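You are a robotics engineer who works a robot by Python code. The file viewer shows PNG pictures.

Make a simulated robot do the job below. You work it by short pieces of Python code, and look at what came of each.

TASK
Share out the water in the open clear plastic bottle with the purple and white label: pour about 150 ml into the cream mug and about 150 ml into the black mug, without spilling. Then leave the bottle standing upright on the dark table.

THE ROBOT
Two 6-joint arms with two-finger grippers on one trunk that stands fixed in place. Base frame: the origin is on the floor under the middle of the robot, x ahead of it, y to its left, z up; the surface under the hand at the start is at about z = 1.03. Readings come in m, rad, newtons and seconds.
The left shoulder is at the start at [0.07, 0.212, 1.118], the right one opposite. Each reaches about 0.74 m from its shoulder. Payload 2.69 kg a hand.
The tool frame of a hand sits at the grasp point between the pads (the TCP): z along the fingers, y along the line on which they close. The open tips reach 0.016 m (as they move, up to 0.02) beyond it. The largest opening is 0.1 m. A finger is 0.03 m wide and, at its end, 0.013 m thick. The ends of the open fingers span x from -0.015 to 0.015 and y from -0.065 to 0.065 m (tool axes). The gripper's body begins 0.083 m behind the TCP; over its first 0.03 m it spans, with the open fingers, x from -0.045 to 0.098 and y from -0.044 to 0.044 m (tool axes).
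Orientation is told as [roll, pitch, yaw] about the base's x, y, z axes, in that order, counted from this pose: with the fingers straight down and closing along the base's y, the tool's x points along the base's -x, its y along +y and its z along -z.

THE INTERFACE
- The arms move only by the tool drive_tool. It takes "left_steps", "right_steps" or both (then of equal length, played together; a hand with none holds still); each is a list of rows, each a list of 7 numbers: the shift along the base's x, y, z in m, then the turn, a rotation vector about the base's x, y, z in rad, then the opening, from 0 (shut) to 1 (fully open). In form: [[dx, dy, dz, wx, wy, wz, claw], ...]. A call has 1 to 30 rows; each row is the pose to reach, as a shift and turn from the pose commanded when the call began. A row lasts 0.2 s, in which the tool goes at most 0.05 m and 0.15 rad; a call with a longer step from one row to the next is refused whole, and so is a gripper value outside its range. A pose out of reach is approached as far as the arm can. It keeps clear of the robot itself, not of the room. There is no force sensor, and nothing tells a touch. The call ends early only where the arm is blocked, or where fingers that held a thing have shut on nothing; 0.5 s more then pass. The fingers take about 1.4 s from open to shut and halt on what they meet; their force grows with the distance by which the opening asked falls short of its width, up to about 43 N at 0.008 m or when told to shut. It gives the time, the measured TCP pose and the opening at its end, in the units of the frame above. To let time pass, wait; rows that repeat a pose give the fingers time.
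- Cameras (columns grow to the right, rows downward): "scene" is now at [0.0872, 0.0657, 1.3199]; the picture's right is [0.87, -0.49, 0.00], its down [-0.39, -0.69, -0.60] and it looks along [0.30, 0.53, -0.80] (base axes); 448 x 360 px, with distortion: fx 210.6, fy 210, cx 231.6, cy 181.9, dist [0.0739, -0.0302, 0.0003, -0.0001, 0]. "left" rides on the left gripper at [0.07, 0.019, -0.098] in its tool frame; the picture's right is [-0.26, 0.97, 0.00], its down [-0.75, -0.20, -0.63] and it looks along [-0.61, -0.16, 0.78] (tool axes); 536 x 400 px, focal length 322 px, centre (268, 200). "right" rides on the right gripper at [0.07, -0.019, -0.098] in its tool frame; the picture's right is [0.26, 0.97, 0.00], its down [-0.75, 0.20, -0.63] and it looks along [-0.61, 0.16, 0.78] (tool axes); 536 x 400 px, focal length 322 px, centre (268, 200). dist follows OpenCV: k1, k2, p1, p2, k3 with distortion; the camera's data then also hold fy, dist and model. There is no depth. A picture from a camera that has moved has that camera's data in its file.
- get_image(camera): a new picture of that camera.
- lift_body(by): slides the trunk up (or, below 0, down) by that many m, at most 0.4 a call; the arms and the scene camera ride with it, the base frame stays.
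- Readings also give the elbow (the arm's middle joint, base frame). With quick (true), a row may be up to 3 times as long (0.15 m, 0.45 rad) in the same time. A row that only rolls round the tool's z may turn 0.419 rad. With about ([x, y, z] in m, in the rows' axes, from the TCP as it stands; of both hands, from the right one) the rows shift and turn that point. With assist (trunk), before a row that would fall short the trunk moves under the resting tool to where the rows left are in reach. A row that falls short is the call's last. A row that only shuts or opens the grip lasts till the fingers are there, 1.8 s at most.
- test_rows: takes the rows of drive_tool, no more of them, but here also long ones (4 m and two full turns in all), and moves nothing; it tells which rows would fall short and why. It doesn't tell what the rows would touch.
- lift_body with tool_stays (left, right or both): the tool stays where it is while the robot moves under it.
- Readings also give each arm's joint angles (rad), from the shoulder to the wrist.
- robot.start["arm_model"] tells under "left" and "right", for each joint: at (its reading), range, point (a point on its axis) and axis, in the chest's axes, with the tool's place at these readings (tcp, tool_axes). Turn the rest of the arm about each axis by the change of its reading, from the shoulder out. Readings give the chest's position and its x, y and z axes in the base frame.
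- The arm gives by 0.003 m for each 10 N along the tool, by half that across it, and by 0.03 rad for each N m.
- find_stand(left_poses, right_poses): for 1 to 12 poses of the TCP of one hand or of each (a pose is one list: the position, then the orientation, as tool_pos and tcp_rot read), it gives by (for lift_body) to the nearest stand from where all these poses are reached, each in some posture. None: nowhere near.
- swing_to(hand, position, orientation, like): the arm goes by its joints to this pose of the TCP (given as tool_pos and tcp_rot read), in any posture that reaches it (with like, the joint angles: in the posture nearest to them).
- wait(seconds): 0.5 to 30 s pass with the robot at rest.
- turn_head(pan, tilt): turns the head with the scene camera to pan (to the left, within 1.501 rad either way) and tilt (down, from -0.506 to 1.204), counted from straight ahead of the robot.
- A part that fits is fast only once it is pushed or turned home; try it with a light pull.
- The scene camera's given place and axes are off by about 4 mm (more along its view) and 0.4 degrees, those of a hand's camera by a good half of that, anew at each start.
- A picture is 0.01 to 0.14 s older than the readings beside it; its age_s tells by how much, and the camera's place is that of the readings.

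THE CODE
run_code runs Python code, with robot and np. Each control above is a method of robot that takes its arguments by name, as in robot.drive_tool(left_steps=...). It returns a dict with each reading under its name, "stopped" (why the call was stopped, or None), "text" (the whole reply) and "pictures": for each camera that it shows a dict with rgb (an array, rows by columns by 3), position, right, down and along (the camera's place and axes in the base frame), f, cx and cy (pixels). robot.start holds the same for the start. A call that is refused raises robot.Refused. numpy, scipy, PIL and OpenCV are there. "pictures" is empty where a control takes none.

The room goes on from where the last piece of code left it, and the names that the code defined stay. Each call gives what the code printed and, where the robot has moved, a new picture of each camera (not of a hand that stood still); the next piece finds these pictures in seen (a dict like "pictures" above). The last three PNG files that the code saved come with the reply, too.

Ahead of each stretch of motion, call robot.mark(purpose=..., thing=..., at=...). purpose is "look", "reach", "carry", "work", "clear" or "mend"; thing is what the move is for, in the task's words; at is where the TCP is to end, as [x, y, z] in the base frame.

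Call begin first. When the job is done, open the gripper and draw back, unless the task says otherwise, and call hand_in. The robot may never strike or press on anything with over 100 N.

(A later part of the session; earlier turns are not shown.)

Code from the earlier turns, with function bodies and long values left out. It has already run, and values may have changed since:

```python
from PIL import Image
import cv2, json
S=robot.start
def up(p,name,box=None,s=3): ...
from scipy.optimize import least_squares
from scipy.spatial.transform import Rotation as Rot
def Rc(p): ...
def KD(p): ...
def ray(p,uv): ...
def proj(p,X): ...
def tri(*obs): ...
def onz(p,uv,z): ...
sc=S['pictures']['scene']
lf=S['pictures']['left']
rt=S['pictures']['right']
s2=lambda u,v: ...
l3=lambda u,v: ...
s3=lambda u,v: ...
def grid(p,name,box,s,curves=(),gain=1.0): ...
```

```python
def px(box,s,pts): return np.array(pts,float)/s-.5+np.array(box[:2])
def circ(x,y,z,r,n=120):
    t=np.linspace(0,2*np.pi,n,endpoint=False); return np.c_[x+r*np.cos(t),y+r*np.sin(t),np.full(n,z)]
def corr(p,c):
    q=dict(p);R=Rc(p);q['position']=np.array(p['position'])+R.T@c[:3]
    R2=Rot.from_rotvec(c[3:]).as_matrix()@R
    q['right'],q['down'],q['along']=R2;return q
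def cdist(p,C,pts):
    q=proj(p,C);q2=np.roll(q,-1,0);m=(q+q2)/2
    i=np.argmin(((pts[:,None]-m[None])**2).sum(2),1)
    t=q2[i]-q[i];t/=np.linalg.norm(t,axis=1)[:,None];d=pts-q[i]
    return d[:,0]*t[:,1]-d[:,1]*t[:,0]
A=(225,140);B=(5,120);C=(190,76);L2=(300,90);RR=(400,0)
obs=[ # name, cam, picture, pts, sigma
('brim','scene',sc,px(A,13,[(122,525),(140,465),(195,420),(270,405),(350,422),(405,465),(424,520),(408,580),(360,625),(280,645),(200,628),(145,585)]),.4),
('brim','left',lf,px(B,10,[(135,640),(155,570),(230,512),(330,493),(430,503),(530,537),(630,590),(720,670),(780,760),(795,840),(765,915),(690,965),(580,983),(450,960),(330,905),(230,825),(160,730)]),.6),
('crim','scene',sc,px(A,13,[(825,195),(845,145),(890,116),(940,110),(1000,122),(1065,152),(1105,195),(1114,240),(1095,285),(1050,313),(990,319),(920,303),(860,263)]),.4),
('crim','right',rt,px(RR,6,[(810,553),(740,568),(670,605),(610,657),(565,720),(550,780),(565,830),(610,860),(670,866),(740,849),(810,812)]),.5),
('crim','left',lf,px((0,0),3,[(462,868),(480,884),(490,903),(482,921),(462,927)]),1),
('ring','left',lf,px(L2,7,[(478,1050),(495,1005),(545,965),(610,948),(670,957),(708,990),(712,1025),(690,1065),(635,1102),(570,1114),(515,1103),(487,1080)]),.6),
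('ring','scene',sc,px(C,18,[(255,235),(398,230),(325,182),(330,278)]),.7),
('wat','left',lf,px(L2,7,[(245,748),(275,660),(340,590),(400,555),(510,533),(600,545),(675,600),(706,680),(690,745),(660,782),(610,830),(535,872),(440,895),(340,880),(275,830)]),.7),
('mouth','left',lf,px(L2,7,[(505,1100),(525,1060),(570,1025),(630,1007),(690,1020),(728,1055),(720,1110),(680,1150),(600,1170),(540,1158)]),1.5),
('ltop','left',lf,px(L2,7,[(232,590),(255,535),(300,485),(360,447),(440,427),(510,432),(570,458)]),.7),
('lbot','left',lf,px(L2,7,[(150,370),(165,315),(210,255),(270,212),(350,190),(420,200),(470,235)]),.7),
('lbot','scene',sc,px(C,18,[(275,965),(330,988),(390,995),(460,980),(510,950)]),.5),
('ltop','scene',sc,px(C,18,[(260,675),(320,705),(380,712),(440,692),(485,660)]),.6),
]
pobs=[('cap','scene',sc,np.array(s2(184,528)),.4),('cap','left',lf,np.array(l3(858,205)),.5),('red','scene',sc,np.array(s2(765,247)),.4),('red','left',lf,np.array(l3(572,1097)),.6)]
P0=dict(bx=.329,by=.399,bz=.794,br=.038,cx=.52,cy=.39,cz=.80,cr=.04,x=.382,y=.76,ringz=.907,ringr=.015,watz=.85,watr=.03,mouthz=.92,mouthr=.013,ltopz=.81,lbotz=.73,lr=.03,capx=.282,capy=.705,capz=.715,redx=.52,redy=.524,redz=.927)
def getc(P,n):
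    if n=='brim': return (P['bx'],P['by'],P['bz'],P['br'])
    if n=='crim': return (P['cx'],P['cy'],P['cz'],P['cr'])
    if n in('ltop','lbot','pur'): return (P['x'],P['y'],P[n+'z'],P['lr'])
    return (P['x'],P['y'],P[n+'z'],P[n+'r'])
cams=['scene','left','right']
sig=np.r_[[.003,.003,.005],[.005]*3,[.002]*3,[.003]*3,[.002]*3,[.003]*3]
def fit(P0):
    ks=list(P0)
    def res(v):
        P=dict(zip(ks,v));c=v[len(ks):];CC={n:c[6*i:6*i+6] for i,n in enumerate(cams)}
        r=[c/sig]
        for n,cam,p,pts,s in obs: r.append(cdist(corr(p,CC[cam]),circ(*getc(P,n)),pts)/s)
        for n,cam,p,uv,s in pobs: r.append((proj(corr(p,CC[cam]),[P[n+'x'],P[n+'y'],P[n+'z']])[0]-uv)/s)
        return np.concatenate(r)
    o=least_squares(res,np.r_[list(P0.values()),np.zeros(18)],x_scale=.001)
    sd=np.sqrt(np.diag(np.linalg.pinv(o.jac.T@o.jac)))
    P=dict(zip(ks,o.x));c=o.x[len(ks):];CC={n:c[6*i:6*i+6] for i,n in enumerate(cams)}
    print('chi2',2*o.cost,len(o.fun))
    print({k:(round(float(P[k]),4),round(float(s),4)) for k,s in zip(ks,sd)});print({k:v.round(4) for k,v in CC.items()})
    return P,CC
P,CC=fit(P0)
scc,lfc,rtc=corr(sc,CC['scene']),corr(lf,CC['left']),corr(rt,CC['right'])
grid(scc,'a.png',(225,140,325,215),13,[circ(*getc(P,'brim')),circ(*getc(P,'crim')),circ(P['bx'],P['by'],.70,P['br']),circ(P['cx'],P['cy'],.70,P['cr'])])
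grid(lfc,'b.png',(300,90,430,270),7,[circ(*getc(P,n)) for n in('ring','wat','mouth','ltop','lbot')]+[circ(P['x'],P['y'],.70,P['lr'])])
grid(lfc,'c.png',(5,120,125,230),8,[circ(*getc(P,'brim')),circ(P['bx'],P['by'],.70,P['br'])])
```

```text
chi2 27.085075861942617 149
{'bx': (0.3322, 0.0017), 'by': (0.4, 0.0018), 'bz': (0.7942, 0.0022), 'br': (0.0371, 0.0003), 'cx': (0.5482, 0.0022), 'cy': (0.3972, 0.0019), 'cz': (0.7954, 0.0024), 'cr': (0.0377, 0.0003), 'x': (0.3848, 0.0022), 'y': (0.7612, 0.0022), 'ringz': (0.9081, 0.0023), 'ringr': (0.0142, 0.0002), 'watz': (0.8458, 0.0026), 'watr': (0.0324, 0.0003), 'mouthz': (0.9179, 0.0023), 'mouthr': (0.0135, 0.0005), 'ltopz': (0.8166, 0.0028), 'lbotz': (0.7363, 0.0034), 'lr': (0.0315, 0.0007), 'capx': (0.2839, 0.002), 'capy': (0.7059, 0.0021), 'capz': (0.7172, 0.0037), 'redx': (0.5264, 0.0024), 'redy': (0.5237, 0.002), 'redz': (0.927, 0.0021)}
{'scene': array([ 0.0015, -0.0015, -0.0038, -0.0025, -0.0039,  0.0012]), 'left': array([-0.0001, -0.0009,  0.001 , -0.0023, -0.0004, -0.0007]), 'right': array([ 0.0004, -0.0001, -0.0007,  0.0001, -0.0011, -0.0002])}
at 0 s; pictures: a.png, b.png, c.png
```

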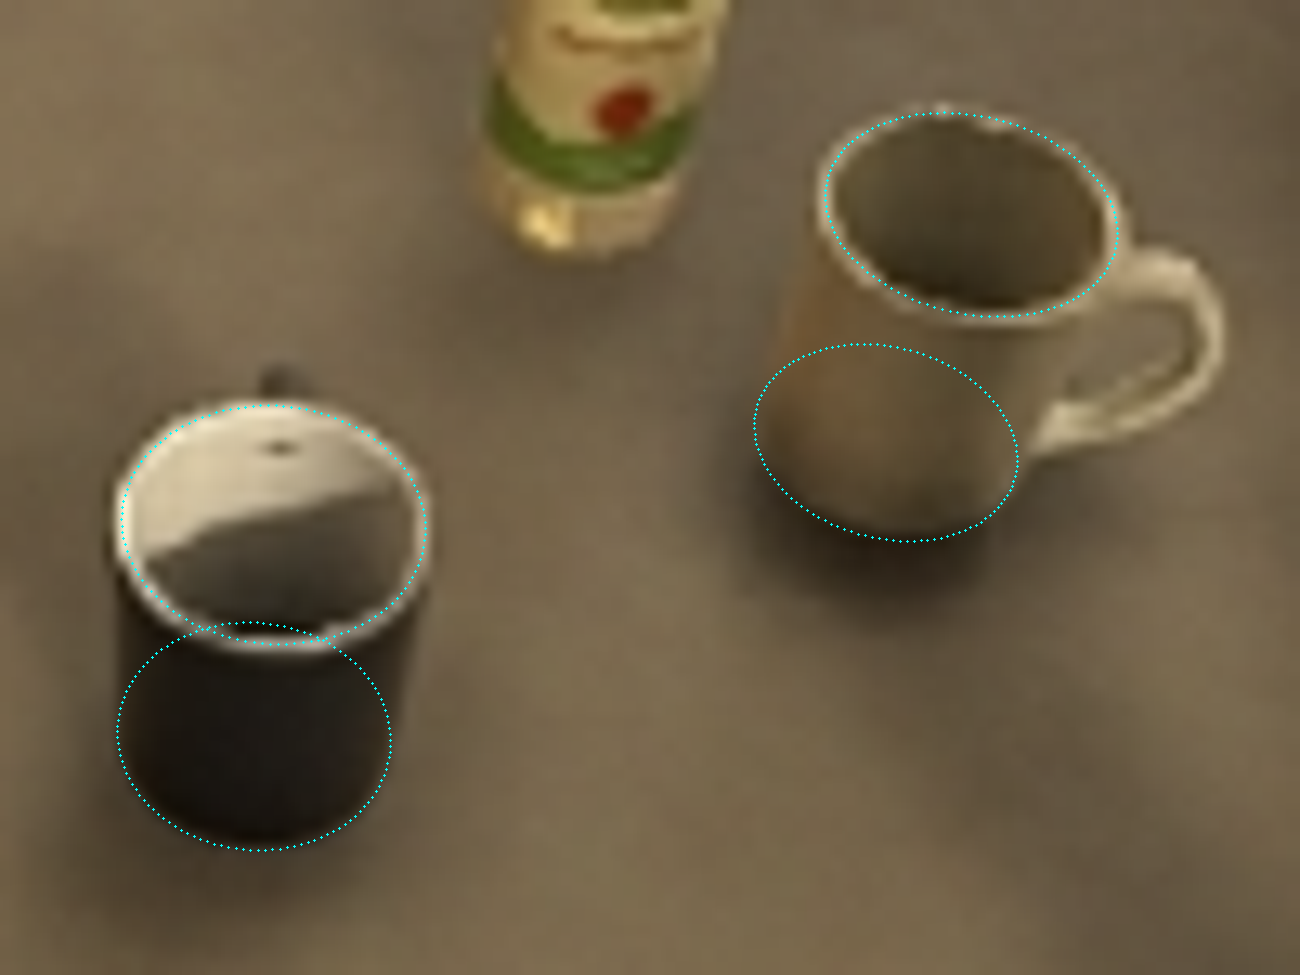

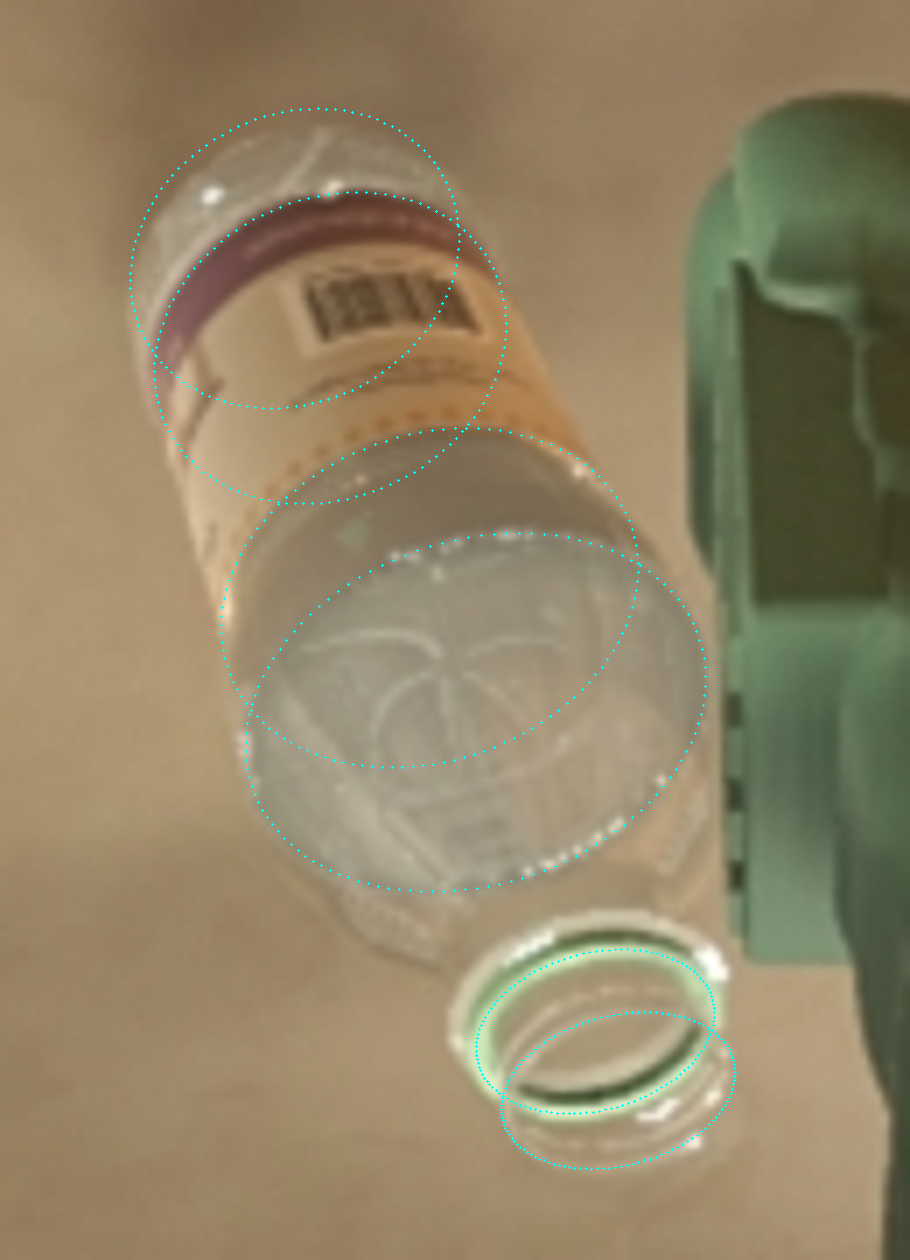

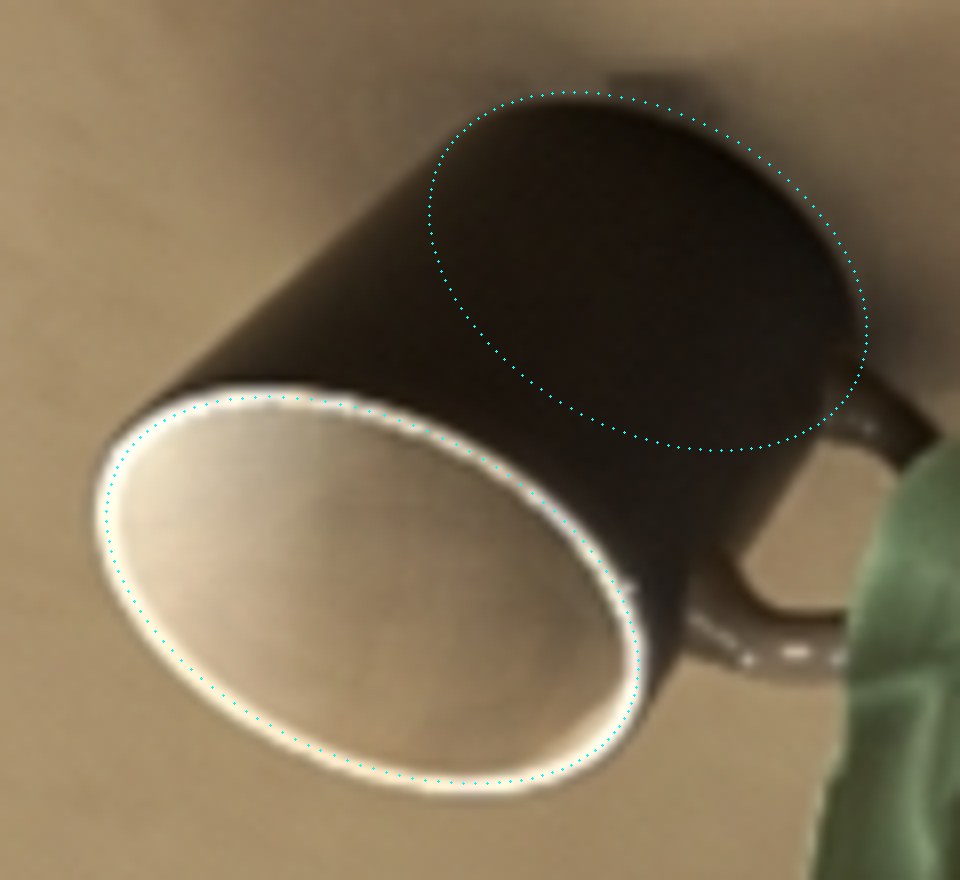

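```python
AM=S['arm_model']['left'];q0=np.array(AM['at']);rng=np.array(AM['range']);chest=np.array([0,0,1.1175])
J=[0,1,3,4,5,6]
def fk(q):
    R=np.eye(3);t=np.zeros(3);pts=[]
    for i in range(7):
        p=np.array(AM['point'][i]);a=np.array(AM['axis'][i]);pts.append(R@p+t+chest)
        if i==2: continue
        Ri=Rot.from_rotvec(a/np.linalg.norm(a)*(q[i]-q0[i])).as_matrix()
        t=R@(p-Ri@p)+t;R=R@Ri
    return R@np.array(AM['tcp'])+t+chest,R@np.array(AM['tool_axes']).T,np.array(pts)
def ik(p,R,qs):
    def f(v):
        q=np.zeros(7);q[J]=v;a,b,_=fk(q)
        return np.r_[a-p,.2*Rot.from_matrix(b@R.T).as_rotvec()]
    o=least_squares(f,np.clip(qs[J],rng[J,0]+1e-4,rng[J,1]-1e-4),bounds=(rng[J,0],rng[J,1]))
    q=np.zeros(7);q[J]=o.x;return q,np.linalg.norm(o.fun)
R0=np.diag([-1.,1,-1]);d2r=np.pi/180
def Rz(a): return Rot.from_euler('z',a*d2r).as_matrix()
def Rg(yaw,p): return Rz(yaw)@Rot.from_euler('y',-(90-p)*d2r).as_matrix()@R0
def tiltR(dirdeg,th):
    d=dirdeg*d2r;return Rot.from_rotvec(np.array([-np.sin(d),np.cos(d),0])*th*d2r).as_matrix()
np.set_printoptions(precision=3,suppress=True,linewidth=160)
for p in(12,16,20):
  for yaw in(40,50,60,70):
    R=Rg(yaw,p);g=np.array([.385,.761,.812]);q,e=ik(g,R,q0);_,_,pts=fk(q)
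    print('grasp',p,yaw,q,round(e,4),pts[3],pts[5])
qg=q
for name,m,dr,be in[('c',(.548,.397),-30,20),('c',(.548,.397),-25,30),('c',(.548,.397),-20,40),('b',(.332,.4),-60,20),('b',(.332,.4),-75,20),('b',(.332,.4),-90,20),('b',(.332,.4),-105,20)]:
    q=qg
    for th in(0,30,60,75,92):
        T=tiltR(dr,th);R=T@Rg(dr+90-be,16);lip=np.array([*m,.83+max(0,75-th)/75*.24]);g=lip-T@np.array([0,0,.108])
        q,e=ik(g,R,q);_,_,pts=fk(q);print(name,dr,be,th,q,round(e,4),'elb',pts[3],'wr',pts[5],'tcp',g)
```

```text
grasp 12 40 [-0.013  1.059  0.     0.922  1.971  0.145 -0.786] 0.0 [0.094 0.463 0.976] [0.231 0.632 0.855]
grasp 12 50 [ 0.008  1.082  0.     0.943  2.557  0.304 -1.323] 0.0 [0.099 0.466 0.983] [0.256 0.607 0.855]
grasp 12 60 [ 0.598  0.838  0.     0.035  1.165  0.378 -0.257] 0.0222 [0.242 0.408 0.984] [0.292 0.602 0.835]
grasp 12 70 [ 0.205  0.832  0.     0.524 -1.078 -0.517  2.215] 0.0 [0.151 0.421 0.935] [0.316 0.573 0.855]
grasp 16 40 [-0.     1.134  0.     0.845  2.553  0.02  -1.312] 0.0 [0.097 0.473 0.996] [0.234 0.634 0.869]
grasp 16 50 [0.485 0.854 0.    0.035 0.446 0.372 0.465] 0.0216 [0.217 0.416 0.97 ] [0.26  0.629 0.853]
grasp 16 60 [ 0.091  0.906  0.     0.617 -1.083 -0.314  2.256] 0.0 [0.12  0.437 0.944] [0.286 0.59  0.868]
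grasp 16 70 [ 0.187  0.837  0.     0.616 -0.837 -0.527  1.983] 0.0 [0.146 0.423 0.934] [0.318 0.576 0.868]
grasp 20 40 [0.056 0.954 0.    0.697 0.273 0.083 0.813] 0.0069 [0.111 0.446 0.953] [0.236 0.645 0.884]
grasp 20 50 [ 0.021  1.057  0.     0.611 -1.765 -0.05   3.002] 0.0038 [0.102 0.462 0.977] [0.263 0.61  0.884]
grasp 20 60 [ 0.084  0.9    0.     0.711 -0.702 -0.342  1.875] 0.0 [0.119 0.436 0.942] [0.289 0.594 0.882]
grasp 20 70 [ 0.179  0.847  0.     0.697 -0.609 -0.558  1.769] 0.0 [0.144 0.425 0.936] [0.319 0.58  0.882]
c -30 20 0 [ 0.386  0.215  0.     1.823 -0.645 -1.227  0.741] 0.0 elb [0.21  0.264 0.868] wr [0.397 0.27  1.018] tcp [0.548 0.397 0.962]
c -30 20 30 [ 0.248  0.195  0.     1.752 -0.718 -1.277  0.396] 0.0 elb [0.172 0.263 0.851] wr [0.383 0.279 0.963] tcp [0.501 0.424 0.88 ]
c -30 20 60 [ 0.205  0.167  0.     1.559 -0.881 -1.313  0.117] 0.0 elb [0.159 0.256 0.845] wr [0.388 0.276 0.911] tcp [0.467 0.444 0.824]
c -30 20 75 [ 0.218  0.152  0.     1.409 -0.989 -1.327  0.013] 0.0 elb [0.162 0.252 0.846] wr [0.397 0.27  0.882] tcp [0.458 0.449 0.802]
c -30 20 92 [ 0.279  0.154  0.     1.392 -1.07  -1.447 -0.272] 0.0 elb [0.18  0.251 0.852] wr [0.413 0.261 0.899] tcp [0.455 0.451 0.834]
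c -25 30 0 [ 0.35   0.256  0.     1.881 -0.535 -1.195  0.689] 0.0 elb [0.201 0.277 0.866] wr [0.387 0.284 1.018] tcp [0.548 0.397 0.962]
c -25 30 30 [ 0.246  0.231  0.     1.842 -0.56  -1.354  0.311] 0.0 elb [0.171 0.273 0.853] wr [0.375 0.289 0.979] tcp [0.499 0.42  0.88 ]
c -25 30 60 [ 0.24   0.186  0.     1.65  -0.706 -1.466 -0.001] 0.0 elb [0.169 0.261 0.85 ] wr [0.391 0.282 0.938] tcp [0.463 0.437 0.824]
c -25 30 75 [ 0.27   0.162  0.     1.486 -0.809 -1.498 -0.118] 0.0 elb [0.177 0.253 0.851] wr [0.408 0.274 0.912] tcp [0.453 0.441 0.802]
c -25 30 92 [ 0.364  0.164  0.     1.414 -0.91  -1.648 -0.373] 0.0 elb [0.204 0.25  0.862] wr [0.432 0.263 0.93 ] tcp [0.45  0.443 0.834]
c -20 40 0 [ 0.314  0.306  0.     1.931 -0.419 -1.163  0.645] 0.0 elb [0.191 0.292 0.866] wr [0.377 0.298 1.018] tcp [0.548 0.397 0.962]
c -20 40 30 [ 0.244  0.281  0.     1.92  -0.398 -1.434  0.267] 0.0 elb [0.171 0.287 0.856] wr [0.369 0.301 0.993] tcp [0.497 0.415 0.88 ]
c -20 40 60 [ 0.278  0.226  0.     1.721 -0.529 -1.625 -0.055] 0.0 elb [0.18  0.271 0.856] wr [0.395 0.292 0.962] tcp [0.46  0.429 0.824]
c -20 40 75 [ 0.326  0.195  0.     1.539 -0.629 -1.675 -0.179] 0.0 elb [0.194 0.26  0.859] wr [0.419 0.283 0.939] tcp [0.45  0.433 0.802]
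c -20 40 92 [ 0.452  0.197  0.     1.408 -0.74  -1.843 -0.406] 0.0 elb [0.228 0.256 0.876] wr [0.452 0.271 0.958] tcp [0.447 0.434 0.834]
b -60 20 0 [-1.083  1.614  0.     2.371 -0.991 -0.984  2.348] 0.0069 elb [0.001 0.492 1.154] wr [0.139 0.359 1.012] tcp [0.332 0.4   0.962]
b -60 20 30 [-0.86   0.944  0.     2.274 -0.635 -0.639  1.07 ] 0.0 elb [-0.101  0.426  1.012] wr [0.13  0.38  0.963] tcp [0.305 0.447 0.88 ]
b -60 20 60 [-0.737  0.629  0.     2.126 -0.63  -0.694  0.315] 0.0 elb [-0.105  0.364  0.939] wr [0.132 0.375 0.911] tcp [0.285 0.481 0.824]
b -60 20 75 [-0.68   0.514  0.     2.011 -0.781 -0.706  0.114] 0.0 elb [-0.097  0.339  0.914] wr [0.138 0.366 0.882] tcp [0.28  0.49  0.802]
b -60 20 92 [-0.652  0.487  0.     2.094 -0.825 -0.869 -0.205] 0.0 elb [-0.091  0.333  0.906] wr [0.147 0.35  0.899] tcp [0.278 0.493 0.834]
b -75 20 0 [-1.152  1.789  0.     2.124 -1.385 -0.976  2.813] 0.0284 elb [0.042 0.493 1.18 ] wr [0.138 0.4   0.984] tcp [0.332 0.4   0.962]
b -75 20 30 [-1.071  1.573  0.     1.972 -1.359 -0.618  2.272] 0.0 elb [-0.008  0.491  1.147] wr [0.131 0.433 0.963] tcp [0.318 0.452 0.88 ]
b -75 20 60 [-0.794  0.96   0.     1.9   -0.952 -0.367  0.893] 0.0 elb [-0.086  0.432  1.004] wr [0.133 0.428 0.911] tcp [0.308 0.49  0.824]
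b -75 20 75 [-0.715  0.786  0.     1.837 -0.955 -0.406  0.495] 0.0 elb [-0.089  0.401  0.961] wr [0.136 0.417 0.882] tcp [0.305 0.501 0.802]
b -75 20 92 [-0.718  0.765  0.     1.957 -0.887 -0.593  0.103] 0.0 elb [-0.091  0.397  0.958] wr [0.14  0.4   0.899] tcp [0.304 0.504 0.834]
b -90 20 0 [-1.152  1.831  0.     2.281  1.51   0.971 -0.338] 0.0451 elb [0.053 0.492 1.185] wr [0.155 0.469 0.958] tcp [0.332 0.4   0.962]
b -90 20 30 [-1.152  1.881  0.     2.218  1.855  0.821 -0.969] 0.0068 elb [0.066 0.49  1.191] wr [0.148 0.484 0.954] tcp [0.332 0.454 0.88 ]
b -90 20 60 [-0.801  1.445  0.     2.089  2.348  0.432 -2.101] 0.0 elb [-0.01   0.491  1.103] wr [0.147 0.478 0.911] tcp [0.332 0.494 0.824]
b -90 20 75 [-0.709  1.271  0.     2.02   2.483  0.424 -2.607] 0.0 elb [-0.027  0.479  1.057] wr [0.147 0.467 0.882] tcp [0.332 0.504 0.802]
b -90 20 92 [-0.751  1.344  0.     2.139  2.485  0.665 -2.841] 0.0 elb [-0.022  0.485  1.077] wr [0.147 0.449 0.899] tcp [0.332 0.508 0.834]
b -105 20 0 [-1.068  1.725  0.     1.971  0.826  0.904  0.273] 0.0331 elb [0.03  0.494 1.169] wr [0.184 0.53  0.978] tcp [0.332 0.4   0.962]
b -105 20 30 [-0.916  1.497  0.     1.959  0.753  0.431 -0.184] 0.0 elb [-0.012  0.491  1.122] wr [0.175 0.529 0.963] tcp [0.346 0.452 0.88 ]
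b -105 20 60 [-0.7    1.25   0.     1.952  1.305  0.087 -1.326] 0.0027 elb [-0.029  0.477  1.052] wr [0.173 0.52  0.912] tcp [0.356 0.49  0.824]
b -105 20 75 [-0.608  1.005  0.     1.845  0.84   0.029 -1.302] 0.0 elb [-0.044  0.447  0.989] wr [0.171 0.513 0.882] tcp [0.359 0.501 0.802]
b -105 20 92 [-0.605  1.     0.     1.775  0.585  0.165 -1.321] 0.0237 elb [-0.043  0.446  0.988] wr [0.169 0.522 0.887] tcp [0.36  0.504 0.834]
at 0 s; pictures: none, as the robot has not moved
```

```python
from scipy.spatial.transform import Slerp
def Rread(r): return Rot.from_euler('xyz',r['left_tcp_rot']).as_matrix()@R0
print('handle',tri((scc,px(A,13,[(283,378)])[0]),(lfc,px(B,10,[(1050,815)])[0])))
ZT=.70;PITCH=15;SG=.115;H=.22
# obstacles as vertical cylinders x,y,r,top
hd=np.array([np.cos(53*d2r),np.sin(53*d2r)])
OB={'black':(.332,.400,.040,.796),'cream':(.548,.397,.040,.797),'red':(.526,.524,.031,.885),'redneck':(.526,.524,.018,.928)}
for k,d in enumerate((.045,.057,.069)): OB['h%d'%k]=(.332+hd[0]*d,.4+hd[1]*d,.008,.79)
prof=np.array([(0,.026),(.01,.032),(.155,.0325),(.17,.029),(.185,.021),(.197,.0135),(.203,.0165),(.208,.015),(.22,.0135)])
def boxpts(x,y,z,n=7):
    return np.array(np.meshgrid(np.linspace(*x,n),np.linspace(*y,n),np.linspace(*z,n))).reshape(3,-1).T
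def handpts(gap):
    g=gap/2
    return {'fing':np.r_[boxpts((-.015,.015),(g,g+.018),(-.083,.018)),boxpts((-.015,.015),(-g-.018,-g),(-.083,.018))],'body':np.r_[boxpts((-.045,.098),(-.044,.044),(-.13,-.083),10),boxpts((-.055,.055),(-.055,.055),(-.27,-.13))]}
ss=np.linspace(0,H,45);botB=np.concatenate([circ(0,0,s-SG,np.interp(s,*prof.T),24) for s in ss])
def clear(p,R,held=True,gap=.064,ob=OB):
    parts=handpts(gap)
    if held: parts['bot']=botB@Rg(0,PITCH)
    out={}
    for n,X in parts.items():
        W=X@R.T+p;best=(W[:,2].min()-ZT,'table')
        for k,(x,y,r,t) in ob.items():
            a=np.hypot(W[:,0]-x,W[:,1]-y)-r;b=W[:,2]-t
            d=np.where((a>0)&(b>0),np.hypot(a,b),np.maximum(a,b)).min()
            if d<best[0]: best=(d,k)
        out[n]=(round(float(best[0])*1000),best[1])
    return out
def pourpose(lip,dr,be,th):
    T=tiltR(dr,th);R=T@Rg(dr+90-be,PITCH)
    return np.array(lip)-T@np.array([.011*np.cos(dr*d2r),.011*np.sin(dr*d2r),H-SG]),R
for m,dr,be in[((.548,.397),-37,35),((.548,.397),-37,42),((.548,.397),-34,40),((.332,.4),-50,20),((.332,.4),-58,20),((.332,.4),-50,30)]:
    q=qg
    for th,h,back in((50,.09,.02),(60,.06,.015),(70,.04,.01),(77,.03,.01),(84,.025,.01),(92,.025,.01)):
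        lip=[m[0]-back*np.cos(dr*d2r),m[1]-back*np.sin(dr*d2r),.795+h]
        p,R=pourpose(lip,dr,be,th);q,e=ik(p,R,q);pts=fk(q)[2]
        print(dr,be,th,q,round(e,4),p,pts[5],clear(p,R))
```

```text
handle (array([0.368, 0.45 , 0.778]), [array([ 0.2, -0.2]), array([-0.2, -0.6])])
-37 35 50 [ 0.057  0.424  0.     1.883 -0.255 -1.277 -0.029] 0.0 [0.462 0.462 0.826] [0.339 0.352 0.947] {'fing': (18, 'red'), 'body': (2, 'black'), 'bot': (19, 'h2')}
-37 35 60 [ 0.1    0.368  0.     1.799 -0.354 -1.327 -0.16 ] 0.0 [0.459 0.464 0.812] [0.353 0.341 0.937] {'fing': (17, 'red'), 'body': (1, 'black'), 'bot': (19, 'h2')}
-37 35 70 [ 0.155  0.324  0.     1.722 -0.457 -1.394 -0.287] 0.0 [0.458 0.465 0.809] [0.369 0.328 0.934] {'fing': (15, 'red'), 'body': (11, 'black'), 'bot': (11, 'cream')}
-37 35 77 [ 0.19   0.302  0.     1.677 -0.526 -1.441 -0.375] 0.0 [0.456 0.466 0.812] [0.38  0.321 0.935] {'fing': (15, 'red'), 'body': (23, 'black'), 'bot': (9, 'cream')}
-37 35 84 [ 0.231  0.284  0.     1.637 -0.597 -1.493 -0.467] 0.0 [0.456 0.467 0.82 ] [0.391 0.312 0.938] {'fing': (14, 'red'), 'body': (38, 'black'), 'bot': (10, 'cream')}
-37 35 92 [ 0.283  0.268  0.     1.593 -0.679 -1.556 -0.58 ] 0.0 [0.457 0.466 0.835] [0.404 0.302 0.946] {'fing': (12, 'red'), 'body': (57, 'black'), 'bot': (15, 'cream')}
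-37 42 50 [ 0.052  0.522  0.     1.93  -0.048 -1.33  -0.065] 0.0 [0.462 0.462 0.826] [0.338 0.371 0.961] {'fing': (13, 'red'), 'body': (12, 'black'), 'bot': (19, 'h2')}
-37 42 60 [ 0.108  0.45   0.     1.849 -0.158 -1.411 -0.211] 0.0 [0.459 0.464 0.812] [0.354 0.359 0.953] {'fing': (13, 'red'), 'body': (12, 'black'), 'bot': (19, 'h2')}
-37 42 70 [ 0.177  0.391  0.     1.768 -0.276 -1.497 -0.348] 0.0 [0.458 0.465 0.809] [0.373 0.344 0.952] {'fing': (11, 'red'), 'body': (24, 'black'), 'bot': (11, 'cream')}
-37 42 77 [ 0.219  0.361  0.     1.717 -0.357 -1.553 -0.438] 0.0 [0.456 0.466 0.812] [0.385 0.335 0.953] {'fing': (11, 'red'), 'body': (37, 'black'), 'bot': (9, 'cream')}
-37 42 84 [ 0.268  0.336  0.     1.666 -0.441 -1.61  -0.531] 0.0 [0.456 0.467 0.82 ] [0.398 0.326 0.957] {'fing': (10, 'red'), 'body': (51, 'black'), 'bot': (10, 'cream')}
-37 42 92 [ 0.329  0.312  0.     1.608 -0.539 -1.675 -0.641] 0.0 [0.457 0.466 0.835] [0.414 0.314 0.965] {'fing': (9, 'red'), 'body': (68, 'black'), 'bot': (15, 'cream')}
-34 40 50 [ 0.068  0.449  0.     1.92  -0.172 -1.359 -0.038] 0.0 [0.459 0.457 0.826] [0.34  0.354 0.958] {'fing': (21, 'red'), 'body': (9, 'black'), 'bot': (10, 'h2')}
-34 40 60 [ 0.12   0.388  0.     1.833 -0.272 -1.426 -0.174] 0.0 [0.456 0.459 0.812] [0.356 0.343 0.949] {'fing': (21, 'red'), 'body': (9, 'black'), 'bot': (10, 'h2')}
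-34 40 70 [ 0.184  0.34   0.     1.748 -0.378 -1.504 -0.305] 0.0 [0.455 0.46  0.809] [0.375 0.331 0.947] {'fing': (19, 'red'), 'body': (20, 'black'), 'bot': (9, 'h2')}
-34 40 77 [ 0.226  0.316  0.     1.695 -0.451 -1.557 -0.393] 0.0 [0.453 0.461 0.812] [0.387 0.323 0.948] {'fing': (18, 'red'), 'body': (33, 'black'), 'bot': (9, 'cream')}
-34 40 84 [ 0.273  0.296  0.     1.644 -0.526 -1.613 -0.484] 0.0 [0.452 0.462 0.82 ] [0.4   0.314 0.952] {'fing': (17, 'red'), 'body': (47, 'black'), 'bot': (10, 'cream')}
-34 40 92 [ 0.333  0.278  0.     1.586 -0.614 -1.677 -0.594] 0.0 [0.453 0.461 0.835] [0.416 0.303 0.96 ] {'fing': (16, 'red'), 'body': (66, 'black'), 'bot': (15, 'cream')}
-50 20 50 [-0.785  0.592  0.     2.158 -0.689 -0.748  0.563] 0.0 [0.263 0.482 0.826] [0.118 0.365 0.912] {'fing': (25, 'black'), 'body': (75, 'table'), 'bot': (32, 'table')}
-50 20 60 [-0.734  0.499  0.     2.113 -0.727 -0.785  0.347] 0.0 [0.26  0.485 0.812] [0.126 0.357 0.897] {'fing': (36, 'black'), 'body': (62, 'black'), 'bot': (20, 'black')}
-50 20 70 [-0.69   0.431  0.     2.098 -0.772 -0.846  0.145] 0.0 [0.26  0.486 0.809] [0.134 0.346 0.891] {'fing': (43, 'black'), 'body': (55, 'black'), 'bot': (12, 'black')}
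-50 20 77 [-0.669  0.403  0.     2.094 -0.809 -0.89   0.026] 0.0 [0.258 0.488 0.812] [0.139 0.34  0.89 ] {'fing': (51, 'black'), 'body': (54, 'black'), 'bot': (10, 'black')}
-50 20 84 [-0.648  0.379  0.     2.107 -0.842 -0.944 -0.104] 0.0 [0.258 0.489 0.82 ] [0.145 0.334 0.893] {'fing': (57, 'black'), 'body': (55, 'black'), 'bot': (11, 'black')}
-50 20 92 [-0.62   0.355  0.     2.138 -0.876 -1.012 -0.268] 0.0 [0.258 0.488 0.835] [0.151 0.326 0.9  ] {'fing': (60, 'black'), 'body': (57, 'black'), 'bot': (16, 'black')}
-58 20 50 [-0.831  0.784  0.     2.057 -0.767 -0.587  0.801] 0.0 [0.275 0.491 0.826] [0.116 0.395 0.912] {'fing': (25, 'black'), 'body': (75, 'table'), 'bot': (32, 'table')}
-58 20 60 [-0.773  0.666  0.     2.034 -0.747 -0.631  0.506] 0.0 [0.273 0.495 0.812] [0.122 0.386 0.897] {'fing': (36, 'black'), 'body': (62, 'black'), 'bot': (20, 'black')}
-58 20 70 [-0.729  0.585  0.     2.037 -0.758 -0.701  0.263] 0.0 [0.272 0.495 0.809] [0.129 0.374 0.891] {'fing': (43, 'black'), 'body': (55, 'black'), 'bot': (12, 'black')}
-58 20 77 [-0.71   0.553  0.     2.04  -0.783 -0.751  0.131] 0.0 [0.271 0.497 0.812] [0.133 0.368 0.89 ] {'fing': (51, 'black'), 'body': (54, 'black'), 'bot': (10, 'black')}
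-58 20 84 [-0.692  0.527  0.     2.06  -0.804 -0.81  -0.006] 0.0 [0.271 0.498 0.82 ] [0.137 0.361 0.893] {'fing': (57, 'black'), 'body': (55, 'black'), 'bot': (11, 'black')}
-58 20 92 [-0.67   0.501  0.     2.1   -0.825 -0.884 -0.174] 0.0 [0.271 0.497 0.835] [0.143 0.352 0.9  ] {'fing': (60, 'black'), 'body': (57, 'black'), 'bot': (16, 'black')}
-50 30 50 [-0.864  0.805  0.     2.215 -0.465 -0.726  0.558] 0.0 [0.263 0.482 0.826] [0.117 0.39  0.936] {'fing': (26, 'black'), 'body': (90, 'table'), 'bot': (32, 'table')}
-50 30 60 [-0.778  0.662  0.     2.217 -0.425 -0.844  0.219] 0.0 [0.26  0.485 0.812] [0.127 0.378 0.924] {'fing': (36, 'black'), 'body': (73, 'black'), 'bot': (20, 'black')}
-50 30 70 [-0.705  0.556  0.     2.227 -0.45  -0.973 -0.04 ] 0.0 [0.26  0.486 0.809] [0.139 0.364 0.921] {'fing': (45, 'black'), 'body': (64, 'black'), 'bot': (12, 'black')}
-50 30 77 [-0.666  0.506  0.     2.231 -0.492 -1.051 -0.183] 0.0 [0.258 0.488 0.812] [0.146 0.355 0.92 ] {'fing': (53, 'black'), 'body': (62, 'black'), 'bot': (10, 'black')}
-50 30 84 [-0.624  0.461  0.     2.245 -0.54  -1.134 -0.327] 0.0 [0.258 0.489 0.82 ] [0.154 0.346 0.924] {'fing': (58, 'black'), 'body': (62, 'black'), 'bot': (11, 'black')}
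-50 30 92 [-0.572  0.416  0.     2.271 -0.603 -1.232 -0.497] 0.0 [0.258 0.488 0.835] [0.163 0.334 0.932] {'fing': (62, 'black'), 'body': (64, 'black'), 'bot': (16, 'black')}
at 0 s; pictures: none, as the robot has not moved
```

```python
cmd=dict(p=np.array([0.2379,0.6975,1.0060]),R=R0.copy())
def torows(poses,claw):
    return [[*(p-cmd['p']),*Rot.from_matrix(R@cmd['R'].T).as_rotvec(),claw] for p,R in poses]
last=S
def go(poses,claw):
    global last
    r=robot.drive_tool(left_steps=np.array(torows(poses,claw)).tolist())
    cmd['p'],cmd['R']=poses[-1][0].copy(),poses[-1][1].copy();last=r
    print('stopped',r['stopped'],'clock',r['clock'],'pos',r['left_tool_pos'],'err mm',(np.array(r['left_tool_pos'])-cmd['p'])*1000,'rot err',Rot.from_matrix(Rread(r)@cmd['R'].T).as_rotvec(),'gap',r['left_finger_gap'],'q',r['left_joint angles'],'chest',r['chest position'])
    return r
def check(poses,held,gap,every=1):
    q=np.array(last['left_joint angles']);pp,Rp=cmd['p'],cmd['R']
    for i,(p,R) in enumerate(poses):
        q,e=ik(p,R,q)
        if i%every==0 or i==len(poses)-1: print(i,p,'step',round(np.linalg.norm(p-pp),3),round(Rot.from_matrix(R@Rp.T).magnitude(),3),q[J],round(e,4),clear(p,R,held,gap,OB if held else {**OB,'bottle':(.385,.761,.033,.92),'cap':(.284,.706,.016,.72)}))
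        pp,Rp=p,R
def ease(t,a=.25):
    t=np.asarray(t,float);v=1/(1-a)
    return np.where(t<a,v*t*t/2/a,np.where(t>1-a,1-v*(1-t)**2/2/a,v*(t-a/2)))
YAW=68;RG=Rg(YAW,PITCH);G=np.array([.385,.761,ZT+SG]);pre=G-.095*RG[:,2]
sl=Slerp([0,1],Rot.from_matrix([cmd['R'],RG]))
c1=pre-.05*RG[:,2]
n=17;ap=[]
for t in ease(np.arange(1,n+1)/n):
    ap.append(((1-t)**2*cmd['p']+2*t*(1-t)*c1+t*t*pre,sl(t).as_matrix()))
check(ap+[(G,RG)],False,.1)
print(robot.test_rows(left_steps=np.array(torows(ap+[(G,RG)],1)).tolist())['text'])
```

```text
0 [0.24  0.696 1.003] step 0.004 0.016 [-0.095  1.818  0.965  1.828 -1.623 -0.605] 0.0 {'fing': (118, 'bottle'), 'body': (181, 'bottle')}
1 [0.245 0.693 0.995] step 0.01 0.047 [-0.492  1.995  0.996  2.201 -1.358 -0.637] 0.0 {'fing': (111, 'bottle'), 'body': (176, 'bottle')}
2 [0.253 0.687 0.981] step 0.017 0.079 [-0.736  2.099  0.985  2.455 -1.19  -0.673] 0.0068 {'fing': (101, 'bottle'), 'body': (167, 'bottle')}
3 [0.264 0.68  0.964] step 0.022 0.11 [-0.773  2.103  1.063  2.475 -1.048 -0.58 ] 0.0164 {'fing': (88, 'bottle'), 'body': (155, 'bottle')}
4 [0.277 0.673 0.944] step 0.024 0.133 [-0.82   2.11   1.17   2.47  -0.854 -0.45 ] 0.026 {'fing': (77, 'bottle'), 'body': (144, 'bottle')}
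5 [0.288 0.667 0.926] step 0.022 0.134 [-0.882  2.125  1.289  2.429 -0.627 -0.286] 0.0332 {'fing': (69, 'bottle'), 'body': (134, 'bottle')}
6 [0.299 0.663 0.909] step 0.02 0.134 [-1.053  2.212  1.338  2.653 -0.35  -0.324] 0.0377 {'fing': (65, 'bottle'), 'body': (127, 'bottle')}
7 [0.309 0.66  0.894] step 0.018 0.134 [-1.152  2.256  1.446  2.862 -0.023 -0.405] 0.0362 {'fing': (62, 'bottle'), 'body': (122, 'bottle')}
8 [0.318 0.658 0.881] step 0.016 0.134 [-1.152  2.223  1.586  2.862  0.254 -0.377] 0.033 {'fing': (60, 'bottle'), 'body': (120, 'bottle')}
9 [0.326 0.658 0.87 ] step 0.014 0.134 [-1.152  2.198  1.679  2.862  0.448 -0.346] 0.036 {'fing': (58, 'bottle'), 'body': (120, 'bottle')}
10 [0.333 0.659 0.86 ] step 0.012 0.134 [-1.152  2.18   1.737  2.862  0.582 -0.309] 0.0469 {'fing': (57, 'bottle'), 'body': (108, 'black')}
11 [0.339 0.661 0.853] step 0.01 0.134 [-1.152  2.164  1.775  2.862  0.682 -0.268] 0.0622 {'fing': (56, 'bottle'), 'body': (87, 'black')}
12 [0.344 0.665 0.846] step 0.009 0.133 [-1.152  2.15   1.799  2.862  0.762 -0.226] 0.0788 {'fing': (55, 'bottle'), 'body': (75, 'black')}
13 [0.347 0.669 0.843] step 0.007 0.11 [-1.152  2.137  1.811  2.862  0.819 -0.189] 0.0927 {'fing': (54, 'bottle'), 'body': (68, 'black')}
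14 [0.349 0.673 0.841] step 0.005 0.079 [-1.152  2.128  1.817  2.862  0.856 -0.162] 0.1026 {'fing': (54, 'bottle'), 'body': (56, 'black')}
15 [0.35  0.675 0.84 ] step 0.003 0.047 [-1.152  2.122  1.82   2.862  0.877 -0.146] 0.1084 {'fing': (54, 'bottle'), 'body': (50, 'black')}
16 [0.351 0.676 0.84 ] step 0.001 0.016 [-1.152  2.12   1.82   2.862  0.883 -0.141] 0.1104 {'fing': (53, 'bottle'), 'body': (48, 'black')}
17 [0.385 0.761 0.815] step 0.095 0.0 [-1.152  2.149  1.574  2.862  0.583 -0.057] 0.1509 {'fing': (17, 'bottle'), 'body': (28, 'cap')}
left hand would fall short: row 3, 4, 5, 6, 7, 8, 9, 10, 11, 12, 13, 14, 15, 16, 17, 18 (row 3: the arm can't take that pose from this posture; short by 0.013 m and 0.052 rad; another posture of the arm reaches the last pose; with assist the robot looks for a place from which the rows are in reach)
at 0 s; pictures: scene
```

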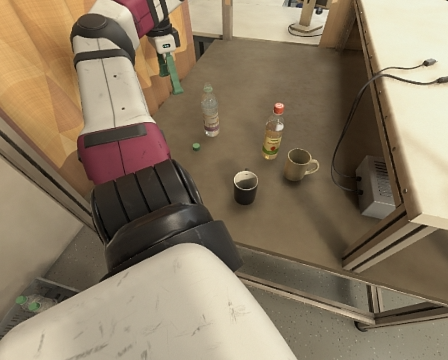

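```python
OB2={**OB,'bottle':(.385,.761,.033,.92),'cap':(.284,.706,.016,.72)}
qG,e=ik(G,RG,np.array([.18,.84,0,.6,-.85,-.5,2.]));print(qG,e)
for dist,upz in((.11,.0),(.13,.03)):
    pre=G-dist*RG[:,2]+[0,0,upz];q=qG
    for t in np.linspace(0,1,8): q,e=ik(G+(pre-G)*t,RG,q)
    qpre=q;print('pre',pre,qpre,e)
    for t in np.linspace(0,1,15):
        q=q0+(qpre-q0)*t;p,R,pts=fk(q);print(round(t,2),p,R[:,2],'curtain',round((.82-(p[1]-p[0]))/2**.5,3),clear(p,R,False,.1,OB2))
```

```text
[ 0.16   0.85   0.     0.629 -0.89  -0.496  2.039] 3.4382737310157617e-10
pre [0.345 0.662 0.843] [-0.215  0.812  0.     1.492 -0.585 -1.023  1.718] 3.6692595621242944e-09
0.0 [0.238 0.698 1.006] [ 0.001  0.001 -1.   ] curtain 0.254 {'fing': (121, 'bottle'), 'body': (184, 'bottle')}
0.07 [0.229 0.717 0.98 ] [-0.075  0.095 -0.993] curtain 0.235 {'fing': (126, 'bottle'), 'body': (162, 'bottle')}
0.14 [0.222 0.734 0.957] [-0.139  0.193 -0.971] curtain 0.218 {'fing': (121, 'bottle'), 'body': (136, 'bottle')}
0.21 [0.218 0.749 0.937] [-0.186  0.292 -0.938] curtain 0.205 {'fing': (111, 'bottle'), 'body': (109, 'bottle')}
0.29 [0.218 0.761 0.919] [-0.216  0.391 -0.895] curtain 0.196 {'fing': (99, 'bottle'), 'body': (87, 'bottle')}
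0.36 [0.221 0.769 0.903] [-0.226  0.487 -0.844] curtain 0.192 {'fing': (87, 'bottle'), 'body': (70, 'bottle')}
0.43 [0.227 0.775 0.89 ] [-0.215  0.578 -0.787] curtain 0.193 {'fing': (74, 'bottle'), 'body': (57, 'bottle')}
0.5 [0.237 0.776 0.878] [-0.185  0.662 -0.726] curtain 0.199 {'fing': (60, 'bottle'), 'body': (47, 'bottle')}
0.57 [0.249 0.773 0.868] [-0.137  0.736 -0.663] curtain 0.21 {'fing': (45, 'bottle'), 'body': (42, 'bottle')}
0.64 [0.264 0.766 0.859] [-0.073  0.798 -0.598] curtain 0.225 {'fing': (28, 'bottle'), 'body': (43, 'bottle')}
0.71 [0.28  0.754 0.852] [ 0.003  0.847 -0.532] curtain 0.245 {'fing': (8, 'bottle'), 'body': (51, 'bottle')}
0.79 [0.297 0.737 0.847] [ 0.088  0.881 -0.465] curtain 0.269 {'fing': (-3, 'bottle'), 'body': (67, 'bottle')}
0.86 [0.314 0.716 0.844] [ 0.178  0.9   -0.397] curtain 0.295 {'fing': (9, 'bottle'), 'body': (79, 'table')}
0.93 [0.33  0.691 0.843] [ 0.271  0.905 -0.329] curtain 0.325 {'fing': (33, 'bottle'), 'body': (65, 'black')}
1.0 [0.345 0.662 0.843] [ 0.362  0.896 -0.259] curtain 0.355 {'fing': (66, 'bottle'), 'body': (47, 'black')}
pre [0.338 0.645 0.879] [-0.279  0.88   0.     1.704 -0.492 -1.176  1.662] 7.719721112171837e-14
0.0 [0.238 0.698 1.006] [ 0.001  0.001 -1.   ] curtain 0.254 {'fing': (121, 'bottle'), 'body': (184, 'bottle')}
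0.07 [0.229 0.714 0.981] [-0.086  0.09  -0.992] curtain 0.237 {'fing': (125, 'bottle'), 'body': (162, 'bottle')}
0.14 [0.223 0.727 0.959] [-0.156  0.183 -0.971] curtain 0.223 {'fing': (125, 'bottle'), 'body': (138, 'bottle')}
0.21 [0.22  0.739 0.94 ] [-0.207  0.28  -0.938] curtain 0.213 {'fing': (116, 'bottle'), 'body': (113, 'bottle')}
0.29 [0.221 0.749 0.923] [-0.237  0.377 -0.895] curtain 0.207 {'fing': (105, 'bottle'), 'body': (92, 'bottle')}
0.36 [0.225 0.755 0.908] [-0.244  0.473 -0.847] curtain 0.205 {'fing': (93, 'bottle'), 'body': (75, 'bottle')}
0.43 [0.233 0.758 0.896] [-0.23   0.564 -0.793] curtain 0.208 {'fing': (80, 'bottle'), 'body': (62, 'bottle')}
0.5 [0.243 0.758 0.885] [-0.194  0.647 -0.737] curtain 0.216 {'fing': (64, 'bottle'), 'body': (54, 'bottle')}
0.57 [0.256 0.753 0.877] [-0.141  0.722 -0.678] curtain 0.228 {'fing': (47, 'bottle'), 'body': (52, 'bottle')}
0.64 [0.27  0.745 0.87 ] [-0.073  0.784 -0.616] curtain 0.244 {'fing': (29, 'bottle'), 'body': (57, 'bottle')}
0.71 [0.285 0.732 0.867] [ 0.007  0.834 -0.552] curtain 0.264 {'fing': (16, 'bottle'), 'body': (69, 'bottle')}
0.79 [0.3   0.715 0.865] [ 0.095  0.869 -0.485] curtain 0.286 {'fing': (17, 'bottle'), 'body': (87, 'bottle')}
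0.86 [0.314 0.695 0.867] [ 0.186  0.891 -0.414] curtain 0.311 {'fing': (31, 'bottle'), 'body': (101, 'black')}
0.93 [0.327 0.671 0.871] [ 0.276  0.899 -0.339] curtain 0.337 {'fing': (54, 'bottle'), 'body': (78, 'black')}
1.0 [0.338 0.645 0.879] [ 0.362  0.896 -0.259] curtain 0.363 {'fing': (83, 'bottle'), 'body': (53, 'black')}
at 0 s; pictures: none, as the robot has not moved
```

```python
pre=G-.10*RG[:,2];q=qG
for t in np.linspace(0,1,8): q,e=ik(G+(pre-G)*t,RG,q)
qpre=q
HP=np.concatenate(list(handpts(.1).values()))[::3]
def qpath(v,t):
    q=q0+(qpre-q0)*t;q[J]+=t*(1-t)*(v[:6]+v[6:]*(2*t-1));return q
def res(v):
    ts=np.linspace(0,1,13);Q=[qpath(v,t) for t in ts];F=[fk(q) for q in Q];r=[]
    for i in range(12):
        r+=list((F[i+1][0]-F[i][0])*12)+list(Rot.from_matrix(F[i+1][1]@F[i][1].T).as_rotvec()*1.5)+list((Q[i+1]-Q[i])*.6)
        W=HP@F[i][1].T+F[i][0];d=np.hypot(np.maximum(np.hypot(W[:,0]-.385,W[:,1]-.761)-.033,0),np.maximum(W[:,2]-.92,0)).min()
        r.append(max(0,.05-d)*40)
    return r
v=least_squares(res,np.zeros(12)).x
n=19;ap=[fk(qpath(v,t))[:2] for t in ease(np.arange(1,n+1)/n,.2)];ap[-1]=(pre,RG)
check(ap,False,.1)
print(robot.test_rows(left_steps=np.array(torows(ap+[(G,RG)],1)).tolist())['text'])
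```

```text
0 [0.24  0.698 1.005] step 0.002 0.016 [ 0.012  1.772  0.945  1.721 -1.695 -0.6  ] 0.0 {'fing': (119, 'bottle'), 'body': (182, 'bottle')}
1 [0.246 0.698 1.001] step 0.007 0.046 [ 0.017  1.761  0.979  1.69  -1.68  -0.529] 0.0 {'fing': (115, 'bottle'), 'body': (178, 'bottle')}
2 [0.255 0.699 0.994] step 0.012 0.078 [ 0.019  1.74   1.037  1.635 -1.654 -0.411] 0.0 {'fing': (107, 'bottle'), 'body': (170, 'bottle')}
3 [0.266 0.701 0.983] step 0.016 0.108 [ 0.011  1.709  1.121  1.55  -1.615 -0.249] 0.0 {'fing': (97, 'bottle'), 'body': (157, 'bottle')}
4 [0.277 0.702 0.968] step 0.018 0.117 [-0.01   1.672  1.215  1.446 -1.572 -0.075] 0.0 {'fing': (87, 'bottle'), 'body': (141, 'bottle')}
5 [0.286 0.703 0.953] step 0.018 0.115 [-0.04   1.631  1.306  1.331 -1.526  0.096] 0.0 {'fing': (77, 'bottle'), 'body': (125, 'bottle')}
6 [0.295 0.703 0.937] step 0.018 0.114 [-0.078  1.585  1.394  1.205 -1.478  0.263] 0.0 {'fing': (67, 'bottle'), 'body': (110, 'bottle')}
7 [0.304 0.702 0.921] step 0.018 0.115 [-0.119  1.535  1.476  1.069 -1.429  0.427] 0.0 {'fing': (60, 'bottle'), 'body': (99, 'bottle')}
8 [0.312 0.7   0.906] step 0.017 0.118 [-0.161  1.479  1.547  0.923 -1.379  0.588] 0.0 {'fing': (55, 'bottle'), 'body': (92, 'bottle')}
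9 [0.319 0.696 0.893] step 0.015 0.125 [-0.202  1.419  1.607  0.767 -1.329  0.744] 0.0 {'fing': (51, 'bottle'), 'body': (89, 'bottle')}
10 [0.325 0.693 0.883] step 0.013 0.133 [-0.239  1.353  1.651  0.602 -1.278  0.897] 0.0 {'fing': (49, 'bottle'), 'body': (90, 'bottle')}
11 [0.33  0.689 0.875] step 0.01 0.141 [-0.267  1.282  1.678  0.428 -1.228  1.045] 0.0 {'fing': (49, 'bottle'), 'body': (94, 'bottle')}
12 [0.334 0.686 0.87 ] step 0.007 0.146 [-0.286  1.204  1.684  0.246 -1.178  1.189] 0.0 {'fing': (48, 'bottle'), 'body': (100, 'bottle')}
13 [0.336 0.684 0.866] step 0.005 0.147 [-0.291  1.121  1.667  0.055 -1.129  1.328] 0.0 {'fing': (48, 'bottle'), 'body': (102, 'black')}
14 [0.338 0.682 0.862] step 0.005 0.142 [-0.281  1.031  1.624 -0.144 -1.081  1.463] 0.0 {'fing': (48, 'bottle'), 'body': (90, 'black')}
15 [0.341 0.68  0.856] step 0.007 0.119 [-0.254  0.942  1.56  -0.333 -1.039  1.582] 0.0 {'fing': (49, 'bottle'), 'body': (82, 'h2')}
16 [0.344 0.676 0.849] step 0.009 0.076 [-0.224  0.875  1.497 -0.473 -1.01   1.666] 0.0 {'fing': (53, 'bottle'), 'body': (64, 'black')}
17 [0.348 0.673 0.843] step 0.007 0.04 [-0.202  0.833  1.453 -0.558 -0.993  1.714] 0.0 {'fing': (56, 'bottle'), 'body': (52, 'black')}
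18 [0.349 0.671 0.841] step 0.003 0.012 [-0.193  0.818  1.437 -0.587 -0.987  1.73 ] 0.0 {'fing': (57, 'bottle'), 'body': (48, 'black')}
every row is in reach
at 0 s; pictures: scene
```

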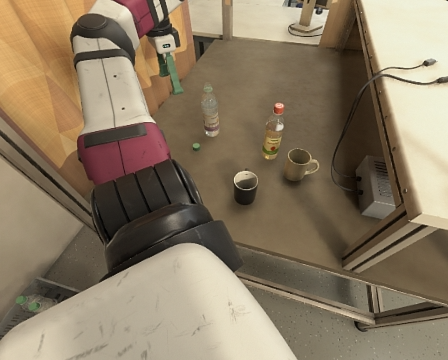

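```python
robot.mark(purpose='reach',thing='open clear plastic bottle with the purple and white label',at=G.tolist())
r=go(ap[:10],1)
```

```text
stopped None clock 2.5 pos [0.3175, 0.6957, 0.8932] err mm [-1.143 -0.65   0.195] rot err [0.005 0.003 0.002] gap 0.1001 q [-0.215, 1.424, 0.0, 1.616, 0.764, -1.326, 0.756] chest [0.0009, -0.0003, 1.1183]
at 2 s; pictures: scene, left
```

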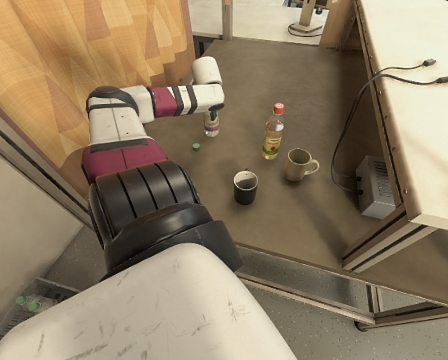

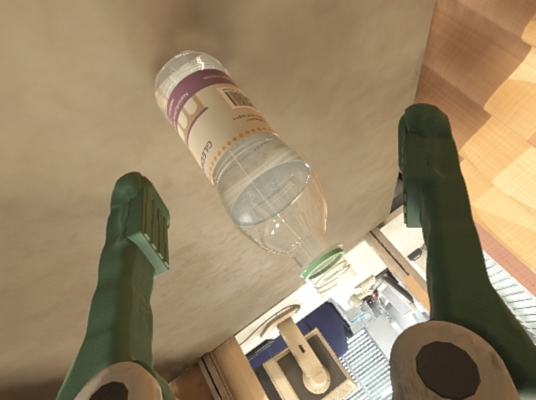

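```python
m1=seen['left']
r=go(ap[10:],1)
m2=robot.get_image(camera='left')['pictures']['left']
def side(p,O,ax,name=None,s0=-.01,s1=.235,w=.05,k=5000,gain=1,prof=None):
    # picture resampled on the plane through the bottle axis facing the camera
    ax=np.array(ax,float);e=np.cross(O-np.array(p['position']),ax);e/=np.linalg.norm(e)
    sv=s1-np.arange(int((s1-s0)*k))/k;uv=-w+np.arange(int(2*w*k))/k
    X=O+sv[:,None,None]*ax+uv[None,:,None]*e
    q=proj(p,X.reshape(-1,3)).reshape(len(sv),len(uv),2).astype(np.float32)
    im=cv2.remap(np.asarray(p['rgb']).astype(np.uint8),q[...,0],q[...,1],cv2.INTER_CUBIC)
    return im
O=np.array([P['x'],P['y'],ZT])
Image.fromarray(np.hstack([side(corr(m,CC['left']),O,[0,0,1]) for m in(m1,m2)])).save('a.png')
grid(m1,'b.png',(140,35,370,310),5)
grid(m2,'c.png',(130,0,430,380),4)
```

```text
stopped None clock 4.8 pos [0.3488, 0.6709, 0.8415] err mm [-0.016 -0.541  0.618] rot err [-0.001  0.002 -0.001] gap 0.1001 q [-0.192, 0.82, 0.0, 1.436, -0.585, -0.986, 1.726] chest [0.0009, -0.0004, 1.1183]
at 5 s; pictures: scene, left, a.png, b.png, c.png
```

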